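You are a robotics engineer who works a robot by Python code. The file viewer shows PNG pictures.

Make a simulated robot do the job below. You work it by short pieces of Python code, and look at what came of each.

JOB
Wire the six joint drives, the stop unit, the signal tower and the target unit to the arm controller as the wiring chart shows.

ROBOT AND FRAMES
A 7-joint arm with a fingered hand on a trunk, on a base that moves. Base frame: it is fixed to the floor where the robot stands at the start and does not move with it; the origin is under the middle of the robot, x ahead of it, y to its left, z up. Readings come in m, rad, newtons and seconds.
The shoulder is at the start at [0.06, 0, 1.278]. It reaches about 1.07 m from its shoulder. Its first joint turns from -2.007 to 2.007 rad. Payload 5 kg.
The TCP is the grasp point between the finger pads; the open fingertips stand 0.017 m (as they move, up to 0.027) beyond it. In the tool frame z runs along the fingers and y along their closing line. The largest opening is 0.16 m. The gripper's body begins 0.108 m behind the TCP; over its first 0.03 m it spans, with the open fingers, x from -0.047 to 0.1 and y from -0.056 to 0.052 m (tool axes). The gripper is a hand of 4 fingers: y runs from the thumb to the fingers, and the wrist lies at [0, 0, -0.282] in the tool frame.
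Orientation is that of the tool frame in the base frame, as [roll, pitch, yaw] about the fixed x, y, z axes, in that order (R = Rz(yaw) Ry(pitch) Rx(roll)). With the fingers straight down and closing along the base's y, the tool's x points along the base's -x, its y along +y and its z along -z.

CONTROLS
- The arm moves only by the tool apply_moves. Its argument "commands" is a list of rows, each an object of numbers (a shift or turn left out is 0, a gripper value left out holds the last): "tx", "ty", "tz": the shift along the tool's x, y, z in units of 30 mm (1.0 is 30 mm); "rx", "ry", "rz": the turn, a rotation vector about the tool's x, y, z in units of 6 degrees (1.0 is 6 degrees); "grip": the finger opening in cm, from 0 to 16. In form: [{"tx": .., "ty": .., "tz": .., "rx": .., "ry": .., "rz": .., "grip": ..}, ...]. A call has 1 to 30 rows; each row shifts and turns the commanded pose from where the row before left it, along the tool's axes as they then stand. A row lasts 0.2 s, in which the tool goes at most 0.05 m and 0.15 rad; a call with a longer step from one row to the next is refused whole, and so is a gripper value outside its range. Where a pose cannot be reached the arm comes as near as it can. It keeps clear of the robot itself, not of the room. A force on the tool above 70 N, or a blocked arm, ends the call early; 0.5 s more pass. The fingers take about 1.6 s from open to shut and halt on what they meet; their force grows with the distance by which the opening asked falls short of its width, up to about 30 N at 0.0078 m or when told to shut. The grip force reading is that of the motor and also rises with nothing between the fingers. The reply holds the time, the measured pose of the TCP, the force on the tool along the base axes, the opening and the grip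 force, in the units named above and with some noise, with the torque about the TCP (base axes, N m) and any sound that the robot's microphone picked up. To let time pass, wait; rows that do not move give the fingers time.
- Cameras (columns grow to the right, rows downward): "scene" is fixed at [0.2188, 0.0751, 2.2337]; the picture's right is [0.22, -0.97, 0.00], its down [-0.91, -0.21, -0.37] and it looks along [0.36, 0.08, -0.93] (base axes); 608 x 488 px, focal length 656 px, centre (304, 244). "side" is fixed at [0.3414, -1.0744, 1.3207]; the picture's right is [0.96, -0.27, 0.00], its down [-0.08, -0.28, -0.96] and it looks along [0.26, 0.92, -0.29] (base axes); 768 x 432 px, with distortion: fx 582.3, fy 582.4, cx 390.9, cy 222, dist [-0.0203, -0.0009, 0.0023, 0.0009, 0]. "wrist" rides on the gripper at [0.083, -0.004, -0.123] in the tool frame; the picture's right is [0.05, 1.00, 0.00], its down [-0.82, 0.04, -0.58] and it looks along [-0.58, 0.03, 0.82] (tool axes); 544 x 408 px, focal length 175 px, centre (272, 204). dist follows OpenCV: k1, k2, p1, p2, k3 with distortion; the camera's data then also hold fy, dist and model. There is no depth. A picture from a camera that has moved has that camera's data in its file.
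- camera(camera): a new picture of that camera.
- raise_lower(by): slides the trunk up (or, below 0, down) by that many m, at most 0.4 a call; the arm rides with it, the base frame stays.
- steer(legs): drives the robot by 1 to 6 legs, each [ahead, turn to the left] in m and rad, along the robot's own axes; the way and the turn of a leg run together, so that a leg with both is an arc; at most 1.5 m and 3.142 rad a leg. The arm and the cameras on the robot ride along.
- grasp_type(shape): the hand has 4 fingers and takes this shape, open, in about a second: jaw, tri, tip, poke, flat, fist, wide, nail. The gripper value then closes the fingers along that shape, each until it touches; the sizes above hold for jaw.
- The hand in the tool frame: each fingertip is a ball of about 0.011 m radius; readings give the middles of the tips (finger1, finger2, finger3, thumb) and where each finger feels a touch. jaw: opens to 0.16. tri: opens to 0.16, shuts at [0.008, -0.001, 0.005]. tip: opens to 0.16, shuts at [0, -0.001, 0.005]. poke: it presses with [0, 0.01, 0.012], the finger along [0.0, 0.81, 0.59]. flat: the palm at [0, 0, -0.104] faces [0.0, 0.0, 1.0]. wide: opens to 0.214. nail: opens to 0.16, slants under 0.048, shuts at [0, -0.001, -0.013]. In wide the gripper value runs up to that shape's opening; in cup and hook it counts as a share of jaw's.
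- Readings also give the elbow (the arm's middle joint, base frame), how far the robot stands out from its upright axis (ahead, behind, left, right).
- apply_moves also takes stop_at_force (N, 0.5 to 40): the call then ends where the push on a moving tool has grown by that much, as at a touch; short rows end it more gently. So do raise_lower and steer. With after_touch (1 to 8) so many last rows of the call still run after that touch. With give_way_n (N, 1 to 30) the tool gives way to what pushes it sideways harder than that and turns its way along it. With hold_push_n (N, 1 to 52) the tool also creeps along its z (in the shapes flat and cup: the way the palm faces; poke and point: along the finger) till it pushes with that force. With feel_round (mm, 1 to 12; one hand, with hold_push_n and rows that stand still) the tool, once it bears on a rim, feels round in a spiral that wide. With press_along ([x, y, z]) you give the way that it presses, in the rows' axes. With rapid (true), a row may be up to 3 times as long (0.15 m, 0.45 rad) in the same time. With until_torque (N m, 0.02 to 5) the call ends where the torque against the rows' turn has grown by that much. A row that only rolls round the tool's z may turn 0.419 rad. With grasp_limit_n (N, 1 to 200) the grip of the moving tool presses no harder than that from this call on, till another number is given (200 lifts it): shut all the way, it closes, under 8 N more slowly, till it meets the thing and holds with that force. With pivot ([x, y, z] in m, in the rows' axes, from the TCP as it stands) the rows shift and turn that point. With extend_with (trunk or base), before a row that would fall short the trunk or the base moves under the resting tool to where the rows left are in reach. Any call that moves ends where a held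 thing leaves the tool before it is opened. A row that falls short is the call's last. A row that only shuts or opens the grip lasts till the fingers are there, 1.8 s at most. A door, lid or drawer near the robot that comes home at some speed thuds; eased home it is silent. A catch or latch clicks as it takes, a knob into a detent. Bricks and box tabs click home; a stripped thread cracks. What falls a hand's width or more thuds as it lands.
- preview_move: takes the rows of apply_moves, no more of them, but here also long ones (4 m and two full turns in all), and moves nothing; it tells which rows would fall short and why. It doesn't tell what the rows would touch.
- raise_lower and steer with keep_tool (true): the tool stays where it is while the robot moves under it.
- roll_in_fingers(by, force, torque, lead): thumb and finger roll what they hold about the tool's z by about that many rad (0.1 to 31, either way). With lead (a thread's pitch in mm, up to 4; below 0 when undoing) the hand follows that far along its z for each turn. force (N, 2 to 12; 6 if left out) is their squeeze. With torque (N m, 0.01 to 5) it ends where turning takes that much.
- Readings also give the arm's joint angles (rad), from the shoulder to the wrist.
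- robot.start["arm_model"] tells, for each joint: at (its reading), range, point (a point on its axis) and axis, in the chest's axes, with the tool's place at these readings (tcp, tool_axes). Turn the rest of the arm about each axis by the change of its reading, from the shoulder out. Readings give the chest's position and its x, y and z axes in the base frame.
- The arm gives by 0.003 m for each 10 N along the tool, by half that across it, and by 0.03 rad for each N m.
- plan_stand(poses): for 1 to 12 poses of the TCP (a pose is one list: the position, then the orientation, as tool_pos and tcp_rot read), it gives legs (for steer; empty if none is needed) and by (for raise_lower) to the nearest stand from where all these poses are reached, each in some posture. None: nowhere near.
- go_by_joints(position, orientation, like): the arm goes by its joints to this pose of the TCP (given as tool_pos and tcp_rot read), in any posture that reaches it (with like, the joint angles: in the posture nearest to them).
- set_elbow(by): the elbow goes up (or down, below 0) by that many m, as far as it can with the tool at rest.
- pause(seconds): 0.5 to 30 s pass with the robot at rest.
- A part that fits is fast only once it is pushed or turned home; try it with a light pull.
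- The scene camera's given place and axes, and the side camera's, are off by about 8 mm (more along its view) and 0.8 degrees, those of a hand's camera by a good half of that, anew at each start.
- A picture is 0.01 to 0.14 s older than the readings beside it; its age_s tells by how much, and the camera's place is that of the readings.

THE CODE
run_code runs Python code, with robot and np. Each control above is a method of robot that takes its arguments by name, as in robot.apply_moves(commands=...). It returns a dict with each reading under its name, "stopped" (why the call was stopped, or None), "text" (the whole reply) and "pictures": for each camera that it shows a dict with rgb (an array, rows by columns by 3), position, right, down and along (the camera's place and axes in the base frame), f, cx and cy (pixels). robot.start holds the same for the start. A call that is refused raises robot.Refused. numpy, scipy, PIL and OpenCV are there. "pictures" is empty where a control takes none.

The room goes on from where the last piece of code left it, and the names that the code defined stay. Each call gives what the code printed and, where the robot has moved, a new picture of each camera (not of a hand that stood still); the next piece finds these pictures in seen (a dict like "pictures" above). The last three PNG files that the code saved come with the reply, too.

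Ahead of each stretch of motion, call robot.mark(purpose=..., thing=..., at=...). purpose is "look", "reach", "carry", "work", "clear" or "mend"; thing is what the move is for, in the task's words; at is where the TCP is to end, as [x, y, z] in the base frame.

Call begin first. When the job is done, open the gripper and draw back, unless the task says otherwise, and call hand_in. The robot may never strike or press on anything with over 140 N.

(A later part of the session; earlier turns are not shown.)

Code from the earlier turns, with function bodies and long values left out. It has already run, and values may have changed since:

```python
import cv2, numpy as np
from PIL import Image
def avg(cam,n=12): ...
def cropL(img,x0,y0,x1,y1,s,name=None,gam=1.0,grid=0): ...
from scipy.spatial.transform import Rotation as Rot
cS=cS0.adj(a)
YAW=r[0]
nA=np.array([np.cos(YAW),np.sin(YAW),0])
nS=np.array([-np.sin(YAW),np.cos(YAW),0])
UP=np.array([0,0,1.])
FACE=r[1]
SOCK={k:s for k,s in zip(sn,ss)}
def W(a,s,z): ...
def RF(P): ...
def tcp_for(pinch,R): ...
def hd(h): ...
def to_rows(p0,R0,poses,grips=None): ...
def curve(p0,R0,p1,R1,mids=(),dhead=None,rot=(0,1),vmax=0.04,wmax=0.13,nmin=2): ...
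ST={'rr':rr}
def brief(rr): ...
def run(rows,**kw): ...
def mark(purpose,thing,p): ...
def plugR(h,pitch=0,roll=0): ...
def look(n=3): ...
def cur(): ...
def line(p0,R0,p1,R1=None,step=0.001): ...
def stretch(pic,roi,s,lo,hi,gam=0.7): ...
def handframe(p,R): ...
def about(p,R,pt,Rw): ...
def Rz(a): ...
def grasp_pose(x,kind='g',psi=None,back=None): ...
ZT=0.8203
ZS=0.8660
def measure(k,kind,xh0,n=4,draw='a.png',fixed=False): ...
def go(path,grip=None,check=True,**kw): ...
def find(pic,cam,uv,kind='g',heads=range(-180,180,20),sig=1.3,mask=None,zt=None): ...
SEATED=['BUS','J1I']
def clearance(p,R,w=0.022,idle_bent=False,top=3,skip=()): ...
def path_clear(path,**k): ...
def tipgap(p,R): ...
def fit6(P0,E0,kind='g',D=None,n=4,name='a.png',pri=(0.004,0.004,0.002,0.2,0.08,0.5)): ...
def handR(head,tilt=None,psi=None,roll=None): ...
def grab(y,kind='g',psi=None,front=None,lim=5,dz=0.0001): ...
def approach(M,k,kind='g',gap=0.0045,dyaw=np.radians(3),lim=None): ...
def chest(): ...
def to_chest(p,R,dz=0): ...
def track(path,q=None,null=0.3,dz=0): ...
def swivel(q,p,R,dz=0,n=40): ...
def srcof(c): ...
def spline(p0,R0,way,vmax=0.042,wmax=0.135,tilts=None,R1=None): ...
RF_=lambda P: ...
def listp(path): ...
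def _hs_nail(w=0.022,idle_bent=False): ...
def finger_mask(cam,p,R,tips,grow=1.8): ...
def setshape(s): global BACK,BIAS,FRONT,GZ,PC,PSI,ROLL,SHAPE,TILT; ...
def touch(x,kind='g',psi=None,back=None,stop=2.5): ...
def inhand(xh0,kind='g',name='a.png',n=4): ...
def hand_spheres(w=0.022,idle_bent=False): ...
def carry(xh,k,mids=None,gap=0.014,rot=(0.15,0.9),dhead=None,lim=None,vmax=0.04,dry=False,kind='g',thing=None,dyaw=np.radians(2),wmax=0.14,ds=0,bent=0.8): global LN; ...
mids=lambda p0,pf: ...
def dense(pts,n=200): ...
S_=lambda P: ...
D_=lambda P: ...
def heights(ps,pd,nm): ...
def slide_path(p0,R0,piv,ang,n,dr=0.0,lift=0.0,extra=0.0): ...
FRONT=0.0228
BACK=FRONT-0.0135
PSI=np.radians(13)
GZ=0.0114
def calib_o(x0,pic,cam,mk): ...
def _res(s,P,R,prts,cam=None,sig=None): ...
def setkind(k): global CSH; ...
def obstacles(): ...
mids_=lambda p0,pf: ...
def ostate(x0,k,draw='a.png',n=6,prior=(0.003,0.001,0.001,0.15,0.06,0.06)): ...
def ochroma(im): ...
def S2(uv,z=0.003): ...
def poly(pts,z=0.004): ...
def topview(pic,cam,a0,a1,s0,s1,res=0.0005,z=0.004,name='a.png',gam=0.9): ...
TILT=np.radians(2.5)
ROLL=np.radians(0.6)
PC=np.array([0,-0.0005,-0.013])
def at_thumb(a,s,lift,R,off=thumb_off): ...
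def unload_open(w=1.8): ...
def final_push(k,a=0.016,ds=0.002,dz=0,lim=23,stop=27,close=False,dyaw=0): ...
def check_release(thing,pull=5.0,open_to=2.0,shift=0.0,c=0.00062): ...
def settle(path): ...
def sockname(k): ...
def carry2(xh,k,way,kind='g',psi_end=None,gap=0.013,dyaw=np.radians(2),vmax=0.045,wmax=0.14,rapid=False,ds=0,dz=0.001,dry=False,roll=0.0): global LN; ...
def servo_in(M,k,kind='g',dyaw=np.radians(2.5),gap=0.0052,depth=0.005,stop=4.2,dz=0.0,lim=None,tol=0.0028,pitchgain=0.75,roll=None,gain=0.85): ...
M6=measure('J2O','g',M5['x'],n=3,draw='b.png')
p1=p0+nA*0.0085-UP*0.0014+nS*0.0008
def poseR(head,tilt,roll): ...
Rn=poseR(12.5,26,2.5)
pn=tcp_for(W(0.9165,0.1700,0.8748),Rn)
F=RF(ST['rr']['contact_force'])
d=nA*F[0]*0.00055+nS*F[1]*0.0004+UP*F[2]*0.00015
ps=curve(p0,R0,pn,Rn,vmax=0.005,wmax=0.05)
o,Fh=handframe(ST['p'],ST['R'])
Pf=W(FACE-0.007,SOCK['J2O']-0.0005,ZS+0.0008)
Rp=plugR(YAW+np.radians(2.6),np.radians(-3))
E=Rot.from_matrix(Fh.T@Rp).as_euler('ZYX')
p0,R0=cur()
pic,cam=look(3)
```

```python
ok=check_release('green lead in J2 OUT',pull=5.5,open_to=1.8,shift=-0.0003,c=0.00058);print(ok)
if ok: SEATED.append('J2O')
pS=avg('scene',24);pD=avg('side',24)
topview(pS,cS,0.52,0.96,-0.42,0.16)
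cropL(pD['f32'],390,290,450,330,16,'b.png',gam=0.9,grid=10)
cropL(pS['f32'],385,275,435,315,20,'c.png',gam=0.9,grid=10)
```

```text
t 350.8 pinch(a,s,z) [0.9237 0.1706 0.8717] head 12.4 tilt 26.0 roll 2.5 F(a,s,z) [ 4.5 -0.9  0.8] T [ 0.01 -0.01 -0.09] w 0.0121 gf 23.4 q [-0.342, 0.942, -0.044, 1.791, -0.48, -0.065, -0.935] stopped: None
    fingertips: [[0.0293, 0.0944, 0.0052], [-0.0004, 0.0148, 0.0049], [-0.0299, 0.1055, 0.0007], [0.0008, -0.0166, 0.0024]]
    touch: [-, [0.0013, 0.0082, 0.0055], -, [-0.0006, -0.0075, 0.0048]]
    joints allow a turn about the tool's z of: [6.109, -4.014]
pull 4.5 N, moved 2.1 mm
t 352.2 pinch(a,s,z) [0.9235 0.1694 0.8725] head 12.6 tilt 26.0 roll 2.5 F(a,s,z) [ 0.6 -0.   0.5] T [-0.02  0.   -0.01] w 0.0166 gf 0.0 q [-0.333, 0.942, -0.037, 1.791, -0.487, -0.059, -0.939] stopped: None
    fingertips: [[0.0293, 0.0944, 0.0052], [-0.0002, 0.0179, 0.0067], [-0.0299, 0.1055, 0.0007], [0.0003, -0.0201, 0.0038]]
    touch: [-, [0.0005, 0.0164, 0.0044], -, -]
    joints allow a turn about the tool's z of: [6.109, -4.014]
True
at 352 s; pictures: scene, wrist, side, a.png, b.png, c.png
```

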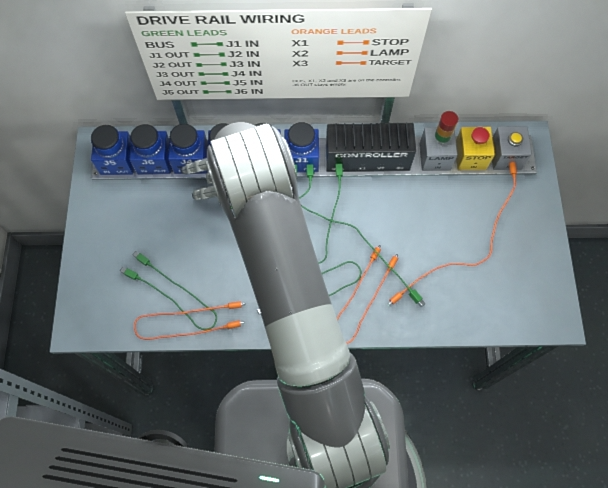

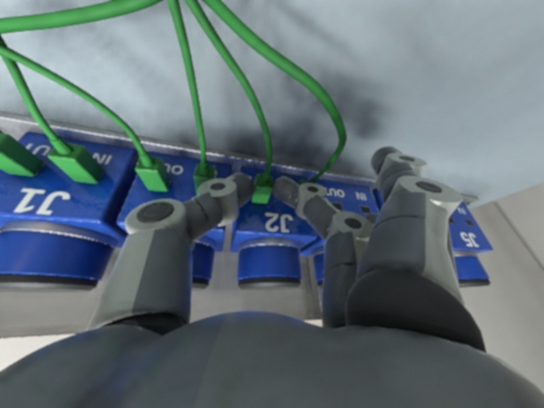

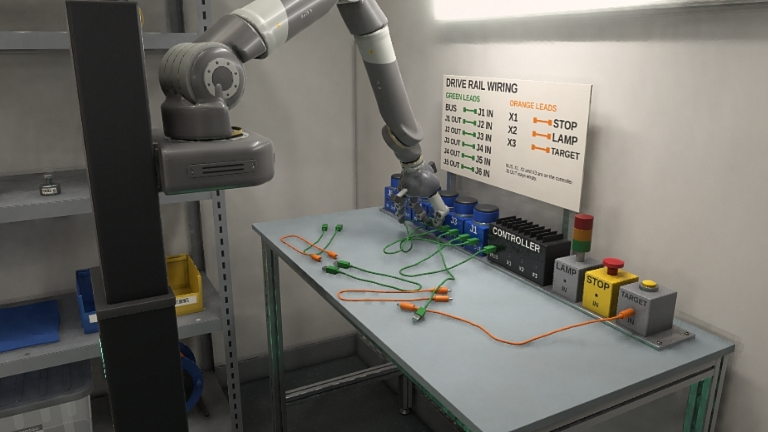

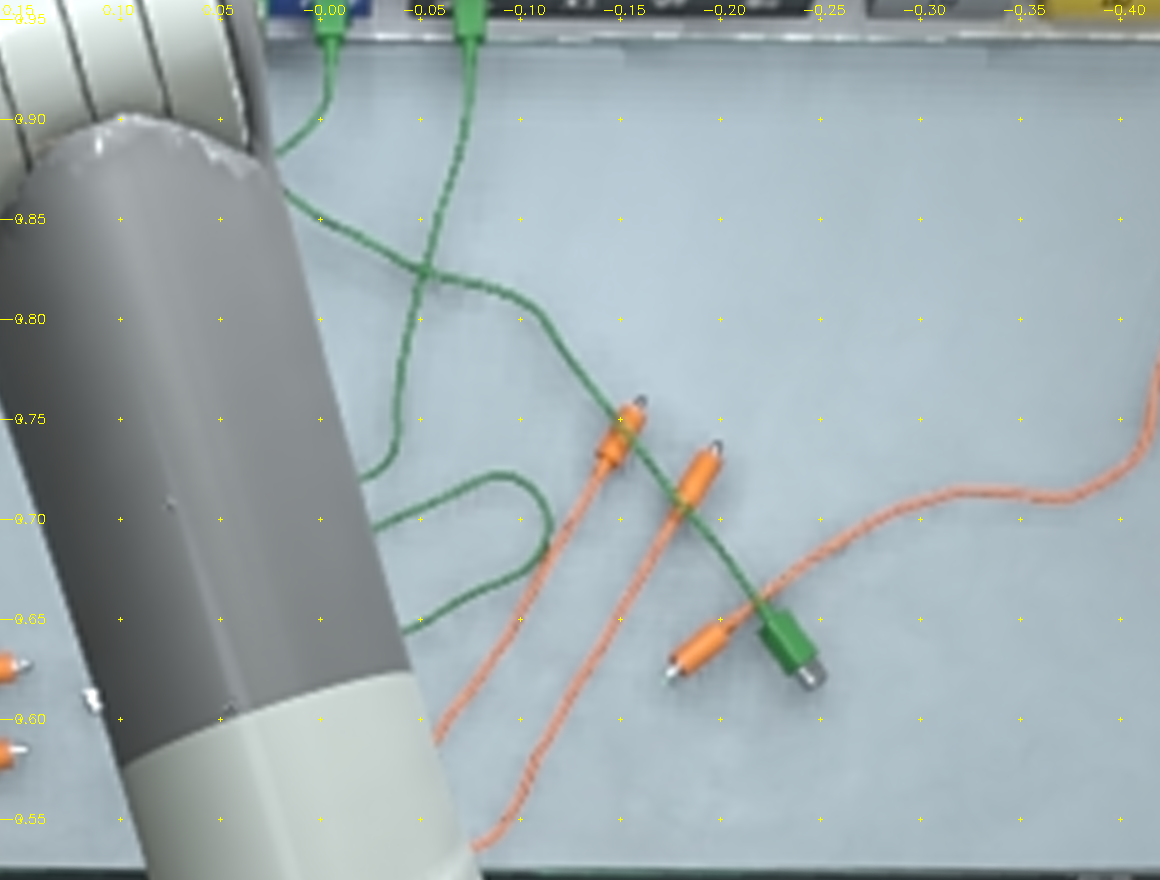

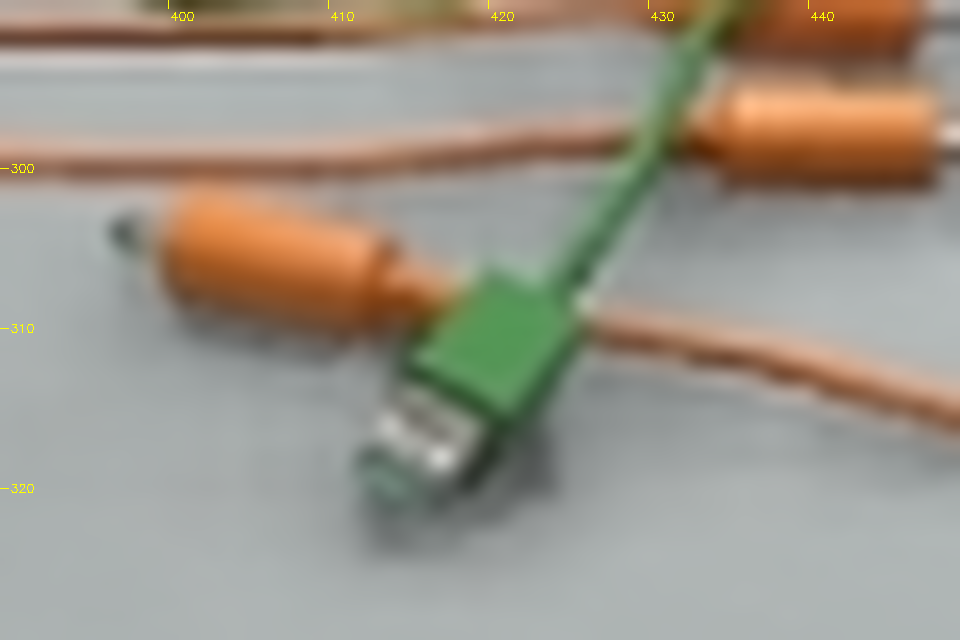

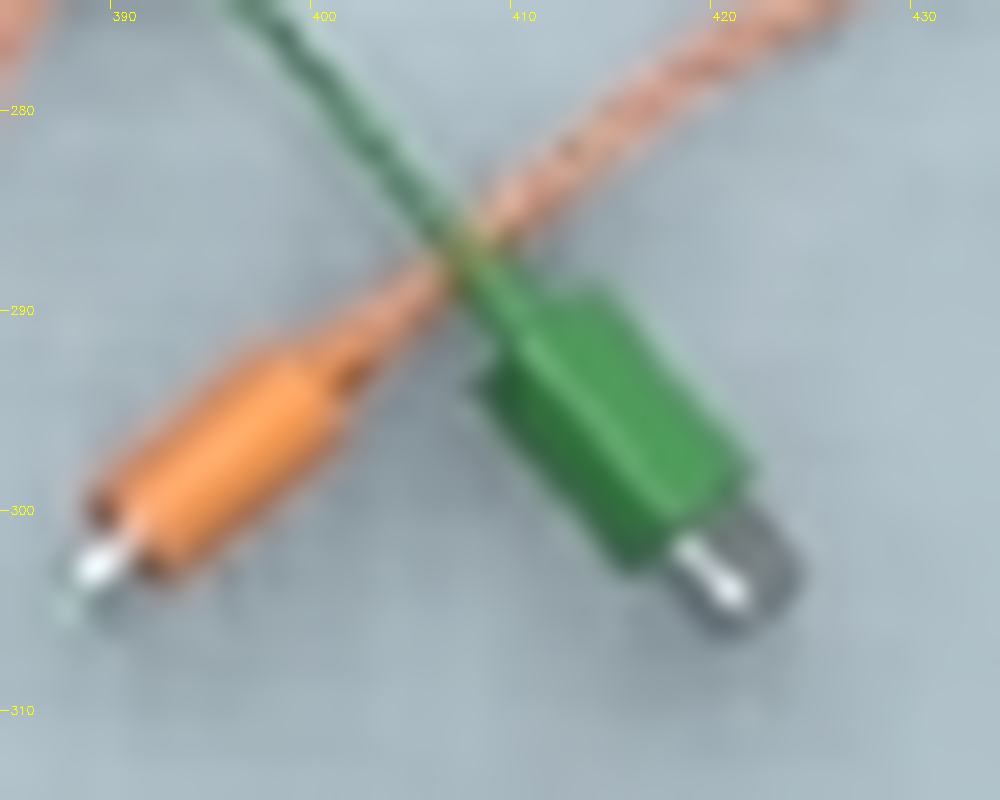

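```python
p0,R0=cur()
def nailg():
    global GZ,TILT,ROLL,FRONT,BACK,PSI
    setshape('nail');setkind('g');GZ=0.0117;TILT=np.radians(5);ROLL=np.radians(1);FRONT=0.0228;BACK=FRONT-0.0135;PSI=np.radians(13)
def nailo():
    global GZ,TILT,ROLL,FRONT,BACK,PSI
    setshape('nail');setkind('o');GZ=0.0114;TILT=np.radians(2.5);ROLL=np.radians(0.6);FRONT=0.0228;BACK=FRONT-0.0135;PSI=np.radians(13)
xca=np.r_[W(0.638,-0.233,0)[:2],YAW+np.radians(-143)]
nailg();pg,Rg=grasp_pose(xca,'g');setshape('tip')
mark('reach','green lead to J4 IN',pg)
path=curve(p0,R0,pg+UP*0.055,Rg,mids=[p0+UP*0.07-nA*0.035,W(0.78,0.02,0.98),pg+UP*0.10],vmax=0.045,rot=(0.15,0.95),wmax=0.145)
listp(path);print(path_clear(path[2:],w=0.018,skip=('J2O',)))
rr=go(path)
rr=robot.grasp_type(shape='nail');ST['rr']=rr;nailg();brief(rr)
y6,e=fit6(W(0.627,-0.241,ZT+0.009),[xca[2],-0.03,-0.55],n=6)
pic,cam=ST['pic'],ST['cam'];xb_=find(pic,cam,cam.proj(W(0.636,-0.19,ZT+0.007)),'o',heads=[115,130,145])
topview(pic,cam,0.58,0.76,-0.38,-0.14,res=0.0003,name='b.png',z=0.005)
```

```text
[[   0.914    0.167    0.887   12.555]
 [   0.893    0.15     0.909   12.555]
 [   0.881    0.137    0.917    4.645]
 [   0.868    0.122    0.924   -3.306]
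 [   0.854    0.103    0.93   -11.256]
 [   0.838    0.083    0.934  -19.204]
 [   0.822    0.06     0.937  -27.15 ]
 [   0.806    0.036    0.939  -35.094]
 [   0.789    0.011    0.939  -43.037]
 [   0.772   -0.016    0.939  -50.977]
 [   0.755   -0.043    0.936  -58.916]
 [   0.738   -0.07     0.933  -66.854]
 [   0.722   -0.096    0.929  -74.789]
 [   0.707   -0.122    0.923  -82.723]
 [   0.692   -0.146    0.917  -90.655]
 [   0.68    -0.168    0.91   -98.586]
 [   0.668   -0.188    0.903 -106.515]
 [   0.659   -0.205    0.895 -114.442]
 [   0.652   -0.217    0.886 -122.368]
 [   0.648   -0.225    0.88  -128.707]
 [   0.645   -0.229    0.869 -130.   ]]
(40.6, 'thumbnail', 'relief J3I')
t 356.8 pinch(a,s,z) [ 0.6468 -0.2309  0.8673] head -130.0 tilt 5.0 roll 0.9 F(a,s,z) [-0.6 -0.1 -0.4] T [-0.01 -0.03  0.03] w 0.0182 gf 0.0 q [0.201, 0.78, -0.281, 2.208, 0.48, 0.246, -0.3] stopped: None
    fingertips: [[0.0294, 0.1219, -0.0137], [-0.0001, 0.0192, 0.0059], [-0.0304, 0.1249, -0.015], [0.0001, -0.0217, 0.0037]]
    joints allow a turn about the tool's z of: [4.189, -4.189]
t 357.7 pinch(a,s,z) [ 0.6473 -0.2292  0.8854] head -129.8 tilt 5.0 roll 0.9 F(a,s,z) [-0.5 -0.7 -0.7] T [ 0.03 -0.03 -0.02] w 0.1594 gf 0.0 q [0.201, 0.78, -0.281, 2.21, 0.48, 0.246, -0.3] stopped: None
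    fingertips: [[0.0294, 0.1219, -0.0137], [0.0002, 0.0885, 0.0076], [-0.0304, 0.1249, -0.015], [0.0, -0.09, 0.0052]]
front [ 0.6279 -0.2396  0.8298] head -143.8 pitch -2.2 roll -23.6 err 0.52
found [ 0.6353 -0.1887] head 130.3 err 0.48
at 358 s; pictures: scene, wrist, side, a.png, b.png
```

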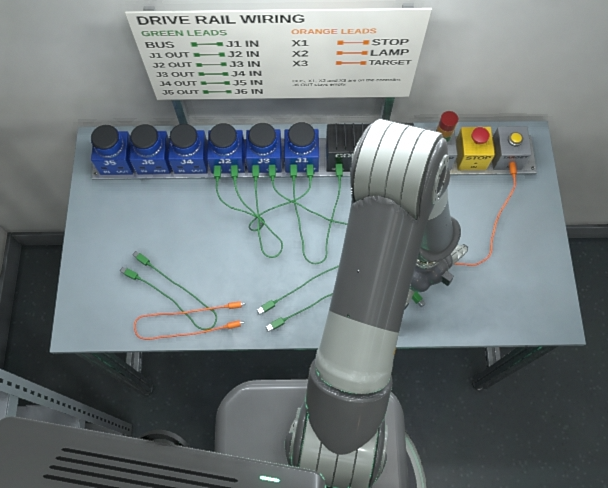

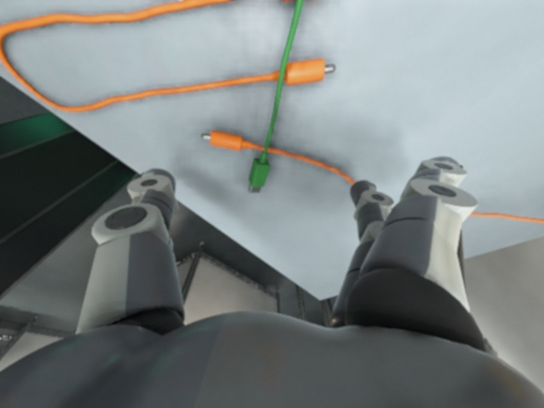

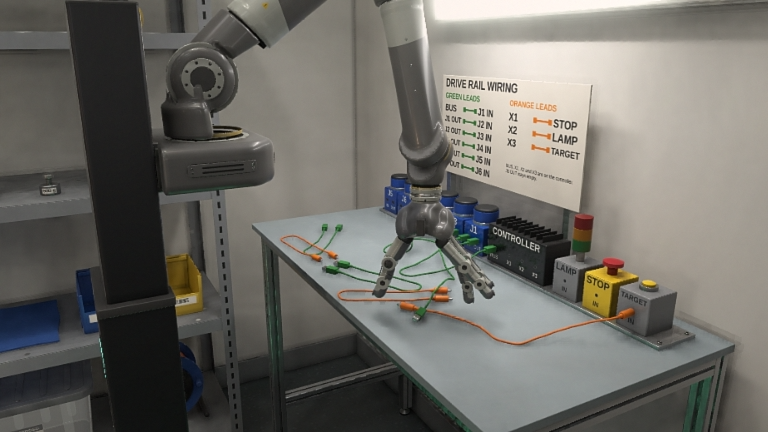

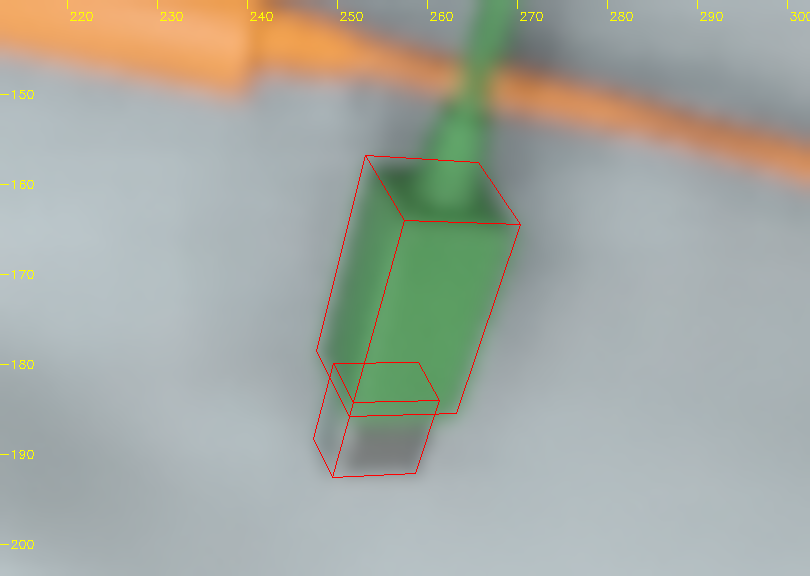

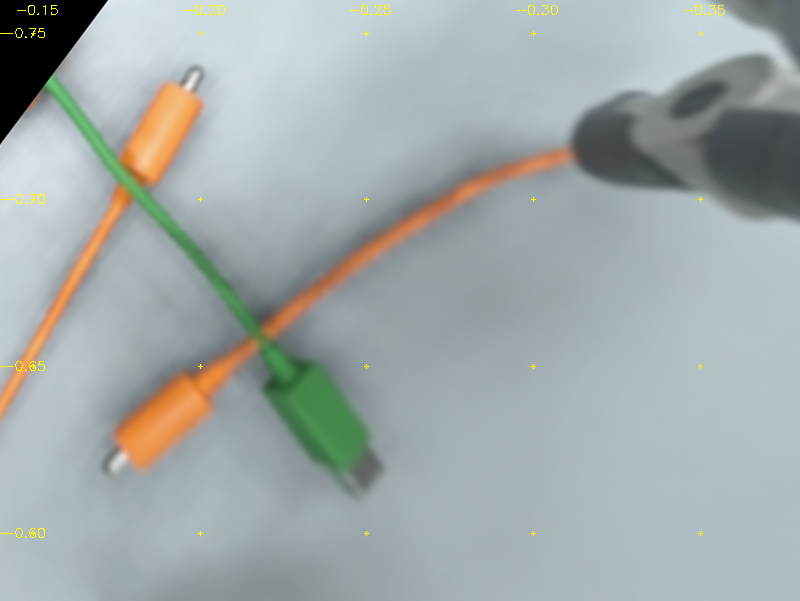

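```python
xca=np.r_[y6[:2]-hd(y6[3])[:2]*0.01355-hd(y6[3]+np.pi/2)[:2]*0.0008,y6[3]]
FRONT=0.0222;BACK=FRONT-0.0135
pg,Rg=grasp_pose(xca,'g');p0,R0=cur()
ps=line(p0,R0,pg+UP*0.03,Rg,step=0.0035)
ps+=curve(*ps[-1],pg+UP*0.004,Rg,vmax=0.008)
rr=run(to_rows(p0,R0,ps,[2.6]*len(ps)))
y6,e=fit6(y6[:3],y6[3:],n=4)
xca=np.r_[y6[:2]-hd(y6[3])[:2]*0.01355-hd(y6[3]+np.pi/2)[:2]*0.0008,y6[3]]
rr=touch(xca,'g',PSI,BACK,stop=2.5)
y6,e=fit6(y6[:3],y6[3:],n=4);o,Fh=handframe(ST['p'],ST['R']);print((Fh.T@(y6[:3]-o)*1000).round(1))
```

```text
t 360.8 pinch(a,s,z) [ 0.6446 -0.2253  0.8353] head -131.0 tilt 5.0 roll 0.8 F(a,s,z) [0.2 0.5 0.4] T [ 0.01 -0.   -0.03] w 0.025 gf 0.2 q [0.274, 0.904, -0.192, 2.164, 0.536, 0.134, -0.279] stopped: None
    fingertips: [[0.0301, 0.1185, -0.0093], [-0.0002, 0.0213, -0.0132], [-0.0298, 0.1216, -0.012], [0.0007, -0.0266, -0.0136]]
    joints allow a turn about the tool's z of: [4.189, -4.363]
front [ 0.6287 -0.2403  0.8299] head -140.5 pitch -3.1 roll -15.7 err 0.53
t 363.0 pinch(a,s,z) [ 0.6453 -0.2256  0.8326] head -127.3 tilt 5.2 roll 1.4 F(a,s,z) [-1.3 -0.4  0.6] T [0.03 0.02 0.01] w 0.0266 gf 0.0 q [0.286, 0.911, -0.173, 2.168, 0.517, 0.096, -0.304] stopped: stopped in row 7: the force on the tool changed by as much as was asked; the commanded pose now lies on the row's line, as far along as the tool got
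    fingertips: [[0.0298, 0.125, -0.015], [-0.0002, 0.0237, -0.0128], [-0.0305, 0.1243, -0.0153], [0.0007, -0.0266, -0.0136]]
    touch: [-, -, -, [0.0061, -0.0195, -0.0024]]
    joints allow a turn about the tool's z of: [4.189, -4.363]
    stopped in row 7: the force on the tool changed by as much as was asked; the commanded pose now lies on the row's line, as far along as the tool got
front [ 0.6301 -0.2399  0.8311] head -138.7 pitch -1.6 roll -22.5 err 0.56
[21.1 -3.5 -1.9]
at 363 s; pictures: scene, wrist, side, a.png
```

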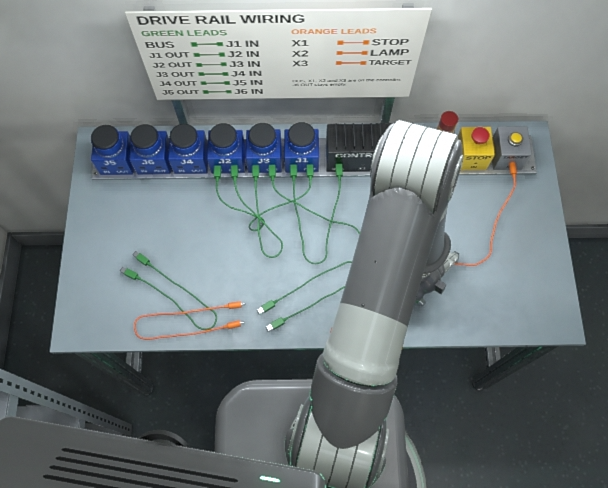

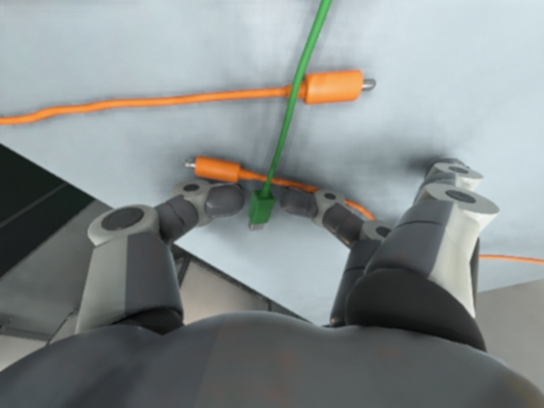

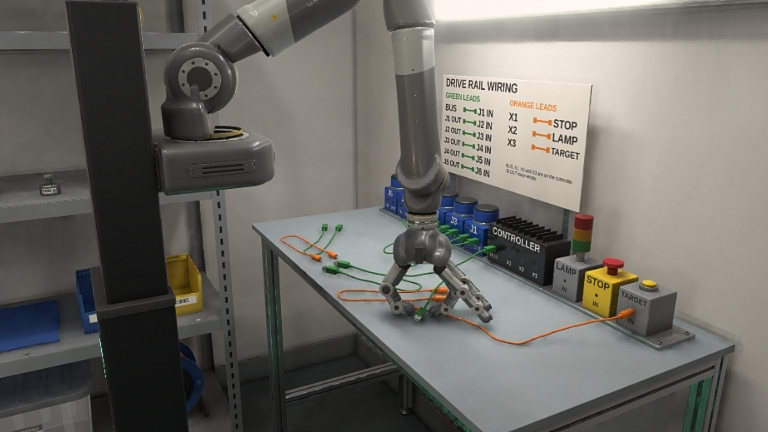

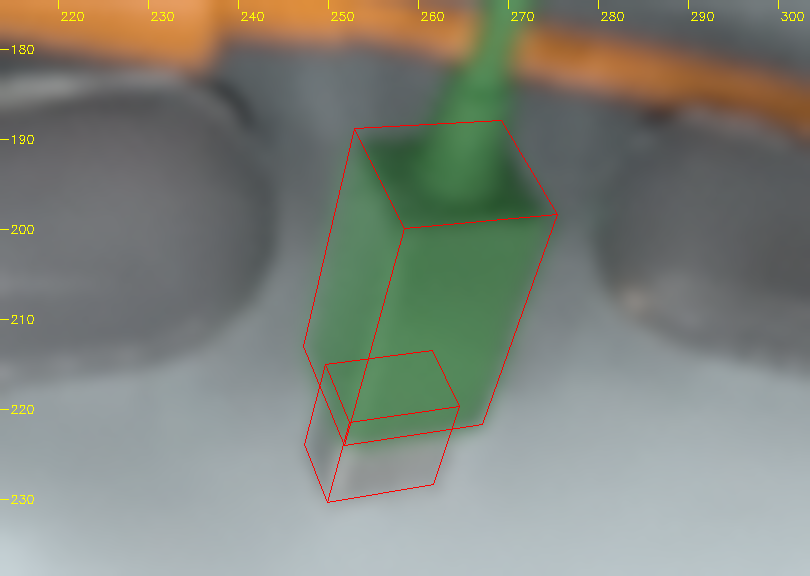

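```python
rr=run([dict(grip=0.0),dict()],grasp_limit_n=5)
xh=inhand(np.r_[plugR(-0.19)@np.array([0.0222,-0.0005,-0.004]),-0.19,-0.02,-0.05],'g')
```

```text
t 364.7 pinch(a,s,z) [ 0.6474 -0.2249  0.8323] head -127.3 tilt 5.3 roll 2.0 F(a,s,z) [ 2.1 -1.8  4.2] T [-0.23 -0.33 -0.06] w 0.0109 gf 4.6 q [0.291, 0.906, -0.168, 2.171, 0.522, 0.08, -0.302] stopped: None
    mean force: [0.38, 0.05, 1.14]
    fingertips: [[0.03, 0.115, -0.0073], [0.0, 0.0146, -0.0126], [-0.0301, 0.1114, -0.0042], [-0.0001, -0.0198, -0.0139]]
    touch: [[0.0317, 0.114, 0.0021], [0.0009, 0.006, -0.0126], -, [-0.001, -0.0092, -0.0135]]
    joints allow a turn about the tool's z of: [4.189, -4.363]
in hand fwd 23.0 left -4.0 up -5.0 mm, yaw -6.5 pitch -2.7 roll -6.6 tip [34.9 -5.3 -5.6] err 0.79
at 365 s; pictures: scene, wrist, side, a.png
```

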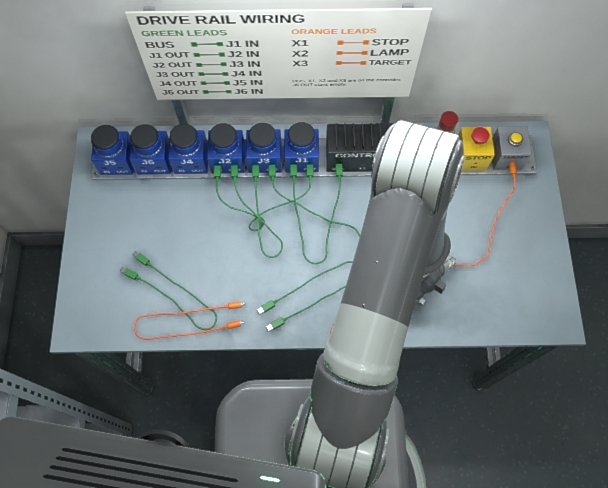

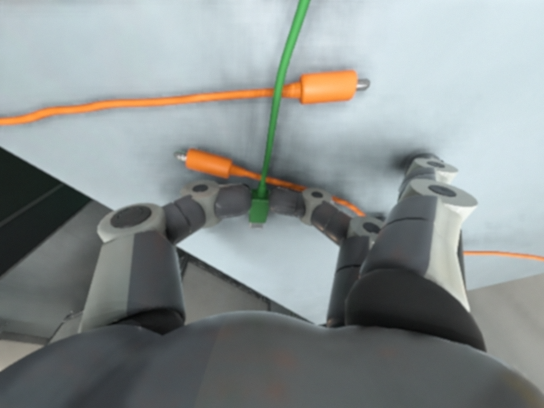

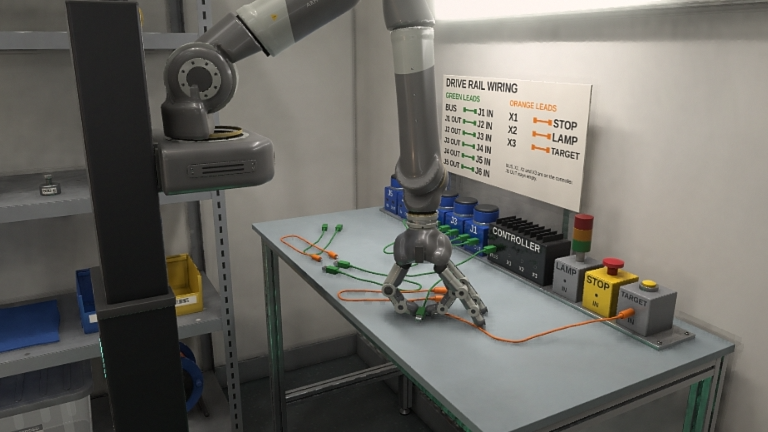

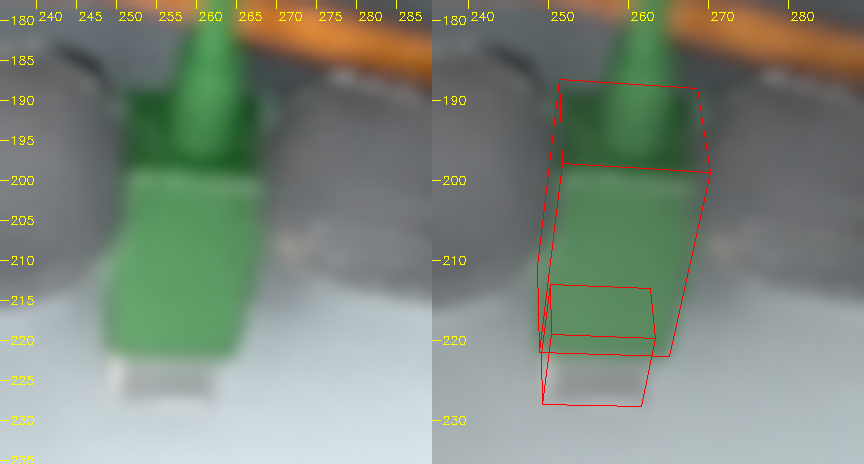

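```python
way=[(0.652,-0.221,0.868,-122),(0.72,-0.16,0.935,-80),(0.80,-0.02,0.965,-35),(0.835,0.16,0.96,0),(0.873,0.285,0.905,None)]
M=carry2(xh,'J4I',way,roll=5.0,dyaw=np.radians(2.5),gap=0.012,ds=0.0,dz=0.0008,vmax=0.047,wmax=0.145)
```

```text
24 rows, clearance (21.3, 'idle_front', 'J6')
t 369.9 pinch(a,s,z) [0.8984 0.3002 0.8717] head 8.7 tilt 8.0 roll 5.4 F(a,s,z) [ 0.2 -0.6 -0.3] T [-0.01 -0.03  0.  ] w 0.0109 gf 4.7 q [-0.356, 1.11, 0.194, 1.367, -0.4, 0.607, -1.237] stopped: None
    fingertips: [[0.0305, 0.0996, 0.0024], [0.0, 0.0146, -0.0126], [-0.0301, 0.1018, 0.0016], [-0.0001, -0.0198, -0.0139]]
    touch: [-, [0.0004, 0.0062, -0.0133], -, [-0.0007, -0.009, -0.0133]]
    joints allow a turn about the tool's z of: [5.236, -2.094]
hand fwd 23.0 left -3.1 up -4.9 mm, yaw -4.8 pitch -4.0 roll -2.5 tip [34.9 -4.1 -5.8] 0.94
sock d [-0.18  0.78] +- [0.02 0.02] 0.9 | socket - tip (a,s,z) mm [14.32 -3.25 -1.27] plug yaw 3.9 pitch -1.5 roll 3.2 idle gap 23.1 thumb gap 34.3
at 370 s; pictures: scene, wrist, side, a.png
```

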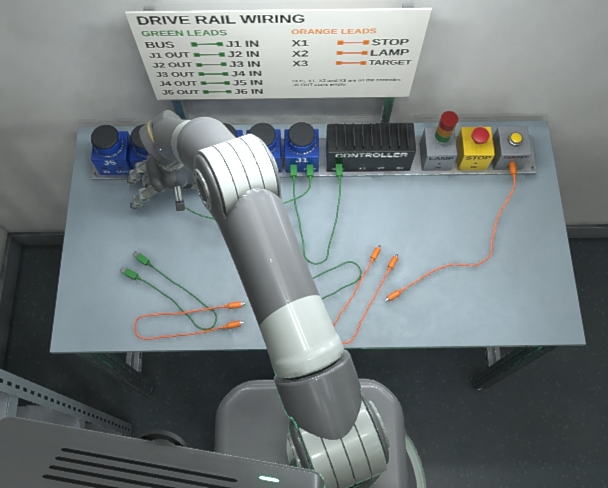

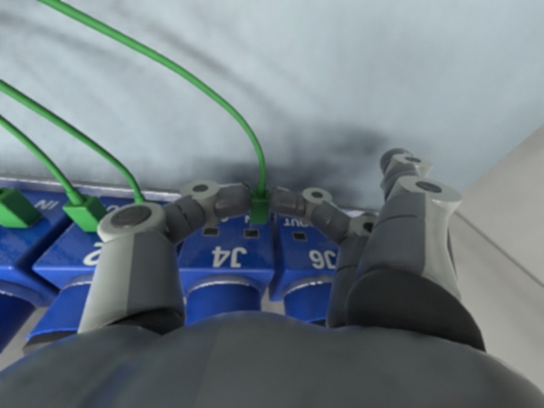

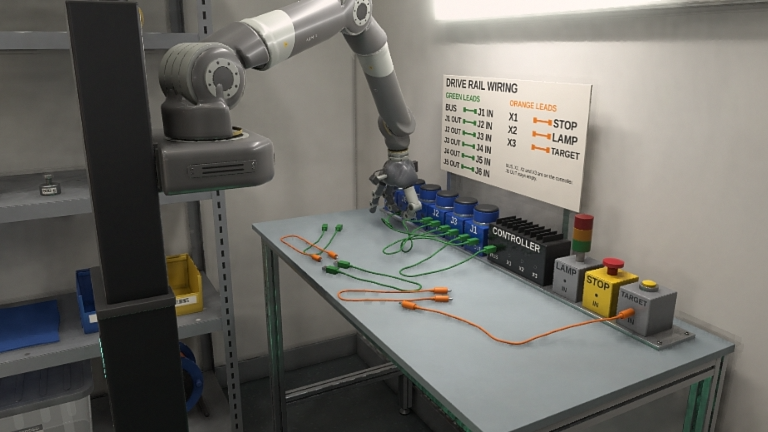

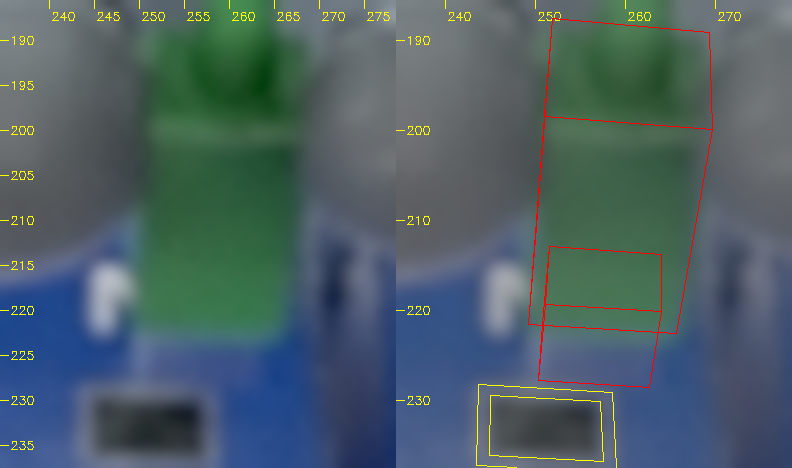

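```python
M2=servo_in(M,'J4I',dyaw=np.radians(3.2),dz=0.0003,depth=0.0045,stop=6,lim=9,pitchgain=0.5)
print(clearance(ST['p'],ST['R'],w=0.011,idle_bent=True))
```

```text
t 371.1 pinch(a,s,z) [0.9055 0.2973 0.8699] head 8.4 tilt 8.5 roll 1.3 F(a,s,z) [-0.4 -0.3  0.3] T [-0.02  0.01  0.02] w 0.0109 gf 5.5 q [-0.422, 1.127, 0.127, 1.318, -0.435, 0.654, -1.197] stopped: None
    fingertips: [[0.0305, 0.0996, 0.0024], [0.0, 0.0146, -0.0126], [-0.0301, 0.1018, 0.0016], [-0.0001, -0.0198, -0.0139]]
    touch: [-, [0.0012, 0.0056, -0.0123], -, [-0.0013, -0.0099, -0.013]]
    joints allow a turn about the tool's z of: [5.236, -2.094]
hand fwd 22.8 left -3.1 up -4.8 mm, yaw -4.7 pitch -3.5 roll -3.1 tip [34.8 -4.1 -5.6] 0.94
sock d [-0.46 -0.46] +- [0.05 0.06] 1.08 | socket - tip (a,s,z) mm [ 6.48 -0.34 -1.15] plug yaw 3.6 pitch 0.0 roll -1.6 idle gap 14.3 thumb gap 26.5
t 373.0 pinch(a,s,z) [0.9125 0.2963 0.8699] head 8.2 tilt 8.7 roll 1.3 F(a,s,z) [-3.2  1.3  0. ] T [-0.01 -0.06  0.  ] w 0.0095 gf 8.8 q [-0.417, 1.14, 0.129, 1.293, -0.436, 0.667, -1.208] stopped: stopped in row 7: the force on the tool changed by as much as was asked; the commanded pose now lies on the row's line, as far along as the tool got
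    fingertips: [[0.0294, 0.0953, 0.004], [-0.0004, 0.0132, -0.0126], [-0.0309, 0.0942, 0.0037], [-0.0007, -0.0183, -0.0142]]
    touch: [-, [0.0, 0.0064, -0.0123], -, [-0.0007, -0.0092, -0.0132]]
    joints allow a turn about the tool's z of: [5.236, -2.094]
    stopped in row 7: the force on the tool changed by as much as was asked; the commanded pose now lies on the row's line, as far along as the tool got
hand fwd 22.1 left -2.9 up -4.4 mm, yaw -4.2 pitch -2.9 roll -3.8 tip [34.1 -3.8 -5. ] 0.81
sock d [-0.54  0.67] +- [0.09 0.17] 1.18 | socket - tip (a,s,z) mm [ 0.25  0.35 -0.23] plug yaw 4.0 pitch 0.7 roll -2.3 idle gap 5.0 thumb gap 19.2
[(5.7, 'idle_front', 'J6'), (14.3, 'thumbk2', 'J2'), (14.7, 'thumbk1', 'J4')]
at 373 s; pictures: scene, wrist, side, b.png
```

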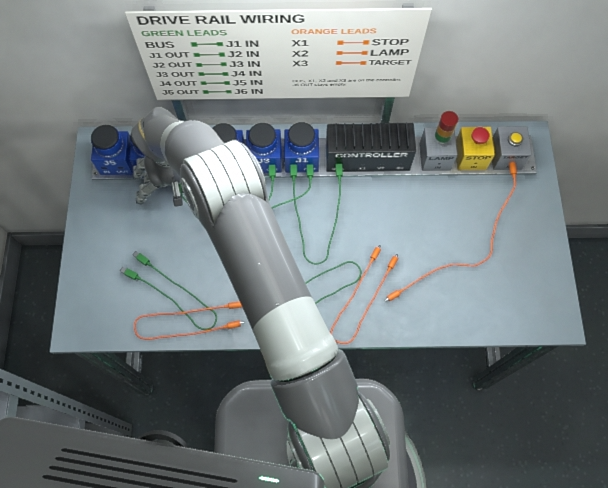

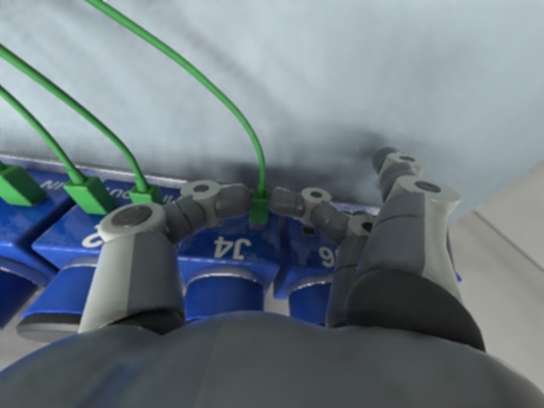

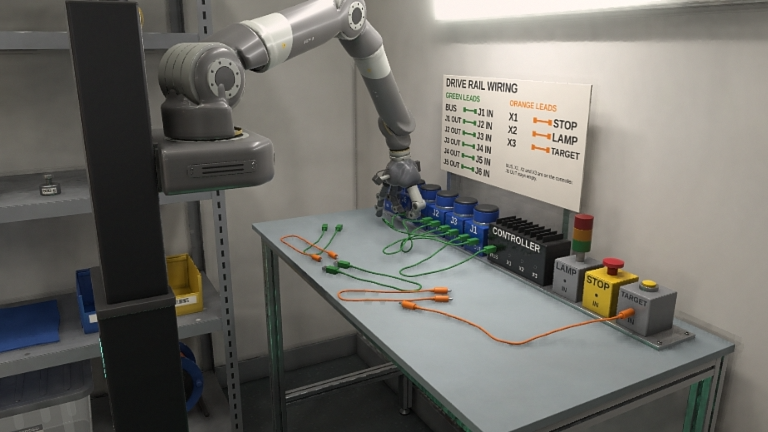

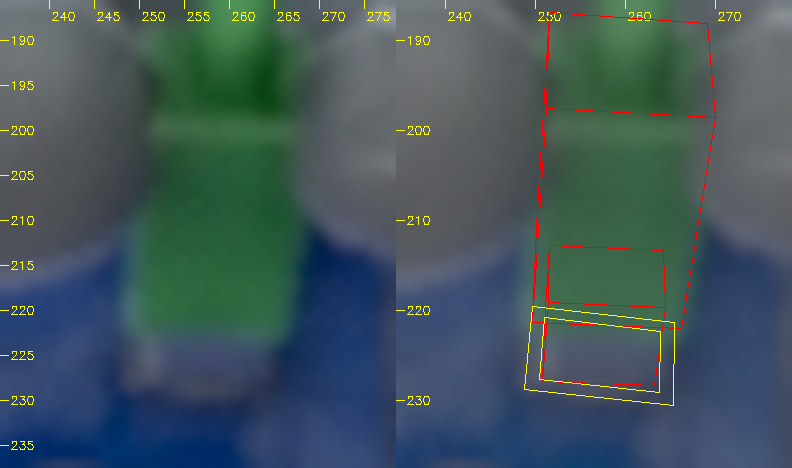

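```python
pic,cam=look(24)
g=pic['f32'].mean(2);r_=pic['f32'][...,0]
a=stretch(pic,(243,216,271,236),20,30,130,gam=0.9)
b=cropL(np.repeat(np.clip((r_-25)/75,0,1)[...,None],3,2)*255,243,216,271,236,20,grid=5)
Image.fromarray(np.hstack([a,b])).save('a.png')
np.set_printoptions(linewidth=200)
print(np.round(r_[222:233,246:268]).astype(int))
```

```text
[[26 26 30 37 39 37 34 32 32 31 30 30 30 30 30 30 31 31 30 29 26 19]
 [27 26 29 35 40 42 39 36 35 34 34 34 34 34 34 34 35 34 31 28 22 17]
 [26 25 28 34 41 47 44 39 37 37 37 36 36 36 35 35 35 34 30 23 17 15]
 [24 23 28 35 43 50 47 40 37 37 37 37 36 36 35 35 33 33 29 21 15 15]
 [21 20 27 35 42 49 46 39 36 36 36 36 35 35 34 34 33 32 30 23 17 16]
 [20 19 26 35 40 46 43 38 35 35 34 34 34 34 34 33 32 31 29 22 18 18]
 [20 17 24 33 37 38 37 34 34 35 35 35 35 35 34 32 30 28 26 22 19 19]
 [21 17 19 25 27 26 27 29 31 34 35 35 34 34 33 30 27 26 24 22 20 20]
 [21 16 15 17 19 19 20 23 25 26 27 26 26 26 25 24 23 24 24 24 23 22]
 [19 14 12 15 17 18 19 19 19 19 18 17 17 18 18 18 19 22 24 25 25 24]
 [16 11 11 14 17 18 18 18 18 16 16 15 16 16 16 17 19 23 26 26 26 25]]
at 373 s; pictures: a.png
```

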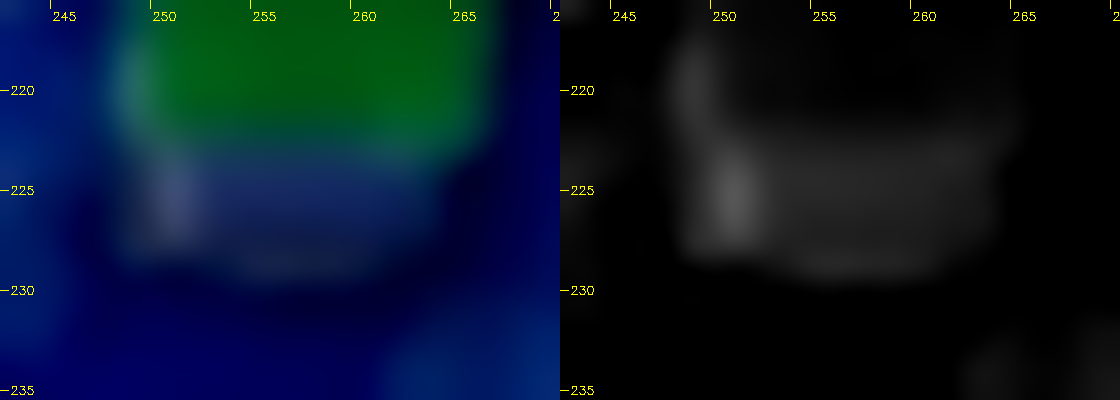

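```python
p0,R0=cur()
pa=p0+nA*0.004+UP*0.0002
p1,R1=about(p0,R0,p0+R0@PC,Rz(np.radians(2.0)));p1=p1+nA*0.010+nS*0.0016+UP*0.0002
rr=run(to_rows(p0,R0,line(p0,R0,pa,step=0.0014)+line(pa,R0,p1,R1,step=0.0014)),stop_at_force=11,grasp_limit_n=17)
M3=measure('J4I','g',M2['x'],n=3,draw='b.png');print(clearance(ST['p'],ST['R'],w=0.011,idle_bent=True))
```

```text
t 374.9 pinch(a,s,z) [0.9184 0.296  0.8686] head 9.8 tilt 8.3 roll 1.6 F(a,s,z) [-12.3  -2.7  -0.2] T [ 0.11 -0.16 -0.08] w 0.0094 gf 16.4 q [-0.4, 1.157, 0.148, 1.262, -0.445, 0.693, -1.258] stopped: None
    fingertips: [[0.0304, 0.0941, 0.004], [-0.0004, 0.0132, -0.0126], [-0.0304, 0.0939, 0.0047], [0.0004, -0.0179, -0.0137]]
    touch: [-, [0.0009, 0.0061, -0.0103], -, [-0.0002, -0.0087, -0.0144]]
    joints allow a turn about the tool's z of: [5.236, -1.92]
hand fwd 21.7 left -3.3 up -4.0 mm, yaw -5.7 pitch -2.2 roll -3.9 tip [33.6 -4.5 -4.5] 0.63
sock d [-5.01 -0.43] +- [0.39 0.21] 0.87 | socket - tip (a,s,z) mm [-4.78 -3.82 -1.  ] plug yaw 4.0 pitch 1.0 roll -2.1 idle gap 2.7 thumb gap 14.3
[(3.1, 'idle_front', 'J6'), (6.8, 'thumbk2', 'J2'), (7.9, 'thumbk1', 'J4')]
at 375 s; pictures: scene, wrist, side, b.png
```

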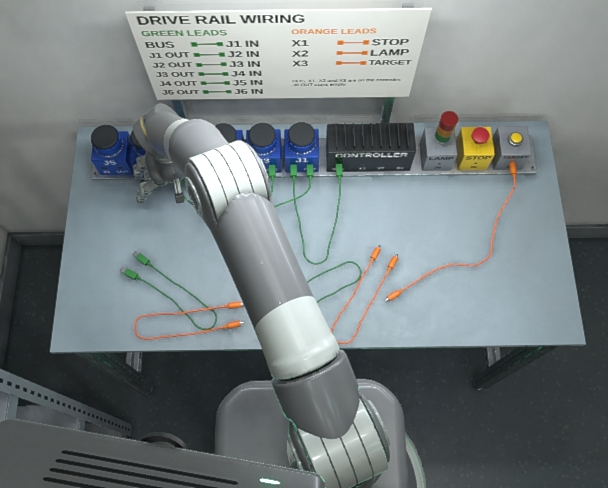

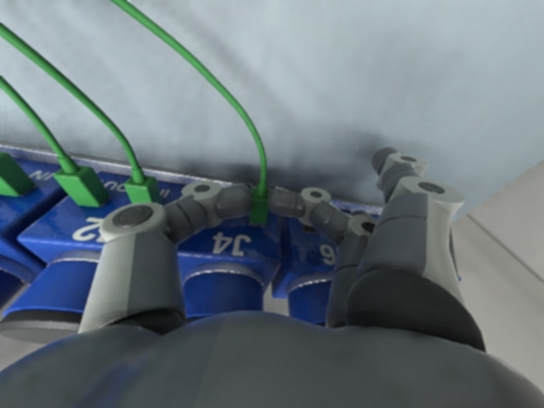

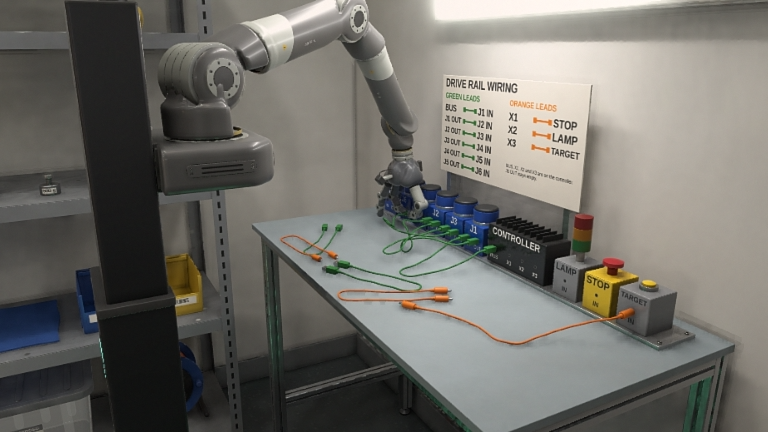

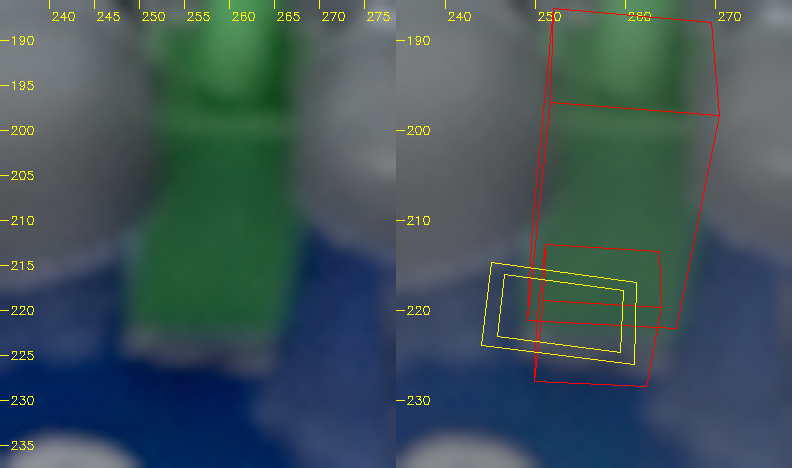

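```python
def best_att(o,roll,heads,tilts,skip=(),w=0.011):
    out=[]
    for h in heads:
        for t in tilts:
            R=poseR(h,t,roll);c=clearance(tcp_for(o,R),R,w=w,idle_bent=True,top=2,skip=skip);out.append((c[0][0],h,t,c))
    return sorted(out,reverse=True)
p0,R0=cur();o=p0+R0@PC
for b in best_att(o+nA*0.0065+nS*0.001,2,[11,12,13,14],[8,11,14,17])[:6]: print(b)
```

```text
(-0.7, 13, 17, [(-0.7, 'thumbk1', 'J4'), (0.5, 'idle_front', 'J6')])
(-0.7, 12, 14, [(-0.7, 'idle_front', 'J6'), (-0.1, 'thumbk1', 'J4')])
(-0.8, 12, 11, [(-0.8, 'thumbk2', 'J2'), (-0.3, 'thumbk1', 'J4')])
(-0.9, 13, 14, [(-0.9, 'thumbk1', 'J4'), (-0.3, 'thumbk2', 'J2')])
(-1.2, 12, 17, [(-1.2, 'idle_front', 'J6'), (0.1, 'thumbk1', 'J4')])
(-1.2, 11, 8, [(-1.2, 'idle_front', 'J6'), (-1.2, 'thumbk2', 'J2')])
at 375 s; pictures: none, as the robot has not moved
```

```python
p0,R0=cur();o=p0+R0@PC
R1=poseR(12.0,11,2.2)
pm=tcp_for(o+nA*0.004+nS*0.0014,R1);p1=tcp_for(o+nA*0.012+nS*0.0018-UP*0.0003,R1)
mark('work','green plug into J4 IN',tcp_for(o+nA*0.0065,R1))
rr=run(to_rows(p0,R0,line(p0,R0,pm,R1,step=0.0013)+line(pm,R1,p1,R1,step=0.0014)),stop_at_force=16,grasp_limit_n=25);print(rr.get('heard'))
M3=measure('J4I','g',M3['x'],n=3,draw='b.png')
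```

```text
t 377.1 pinch(a,s,z) [0.9246 0.2972 0.8669] head 12.3 tilt 10.8 roll 2.0 F(a,s,z) [-21.5  -6.4   0.4] T [ 0.14 -0.27 -0.24] w 0.0093 gf 25.6 q [-0.393, 1.155, 0.152, 1.278, -0.45, 0.627, -1.262] stopped: None
    fingertips: [[0.0304, 0.0941, 0.004], [-0.0004, 0.0132, -0.0126], [-0.0304, 0.0939, 0.0047], [0.0001, -0.0188, -0.0152]]
    touch: [-, [0.001, 0.0058, -0.0129], -, [-0.001, -0.0089, -0.0135]]
    joints allow a turn about the tool's z of: [5.236, -1.92]
    heard: snap
snap
hand fwd 22.2 left -4.7 up -5.3 mm, yaw -9.3 pitch -6.3 roll -5.7 tip [33.9 -6.7 -6.6] 1.07
sock d [-2.9  10.27] +- [0.05 0.05] 2.36 | socket - tip (a,s,z) mm [-12.31  -2.91  12.02] plug yaw 2.9 pitch -0.8 roll -2.9 idle gap -0.3 thumb gap 6.9
at 377 s; pictures: scene, wrist, side, b.png
```

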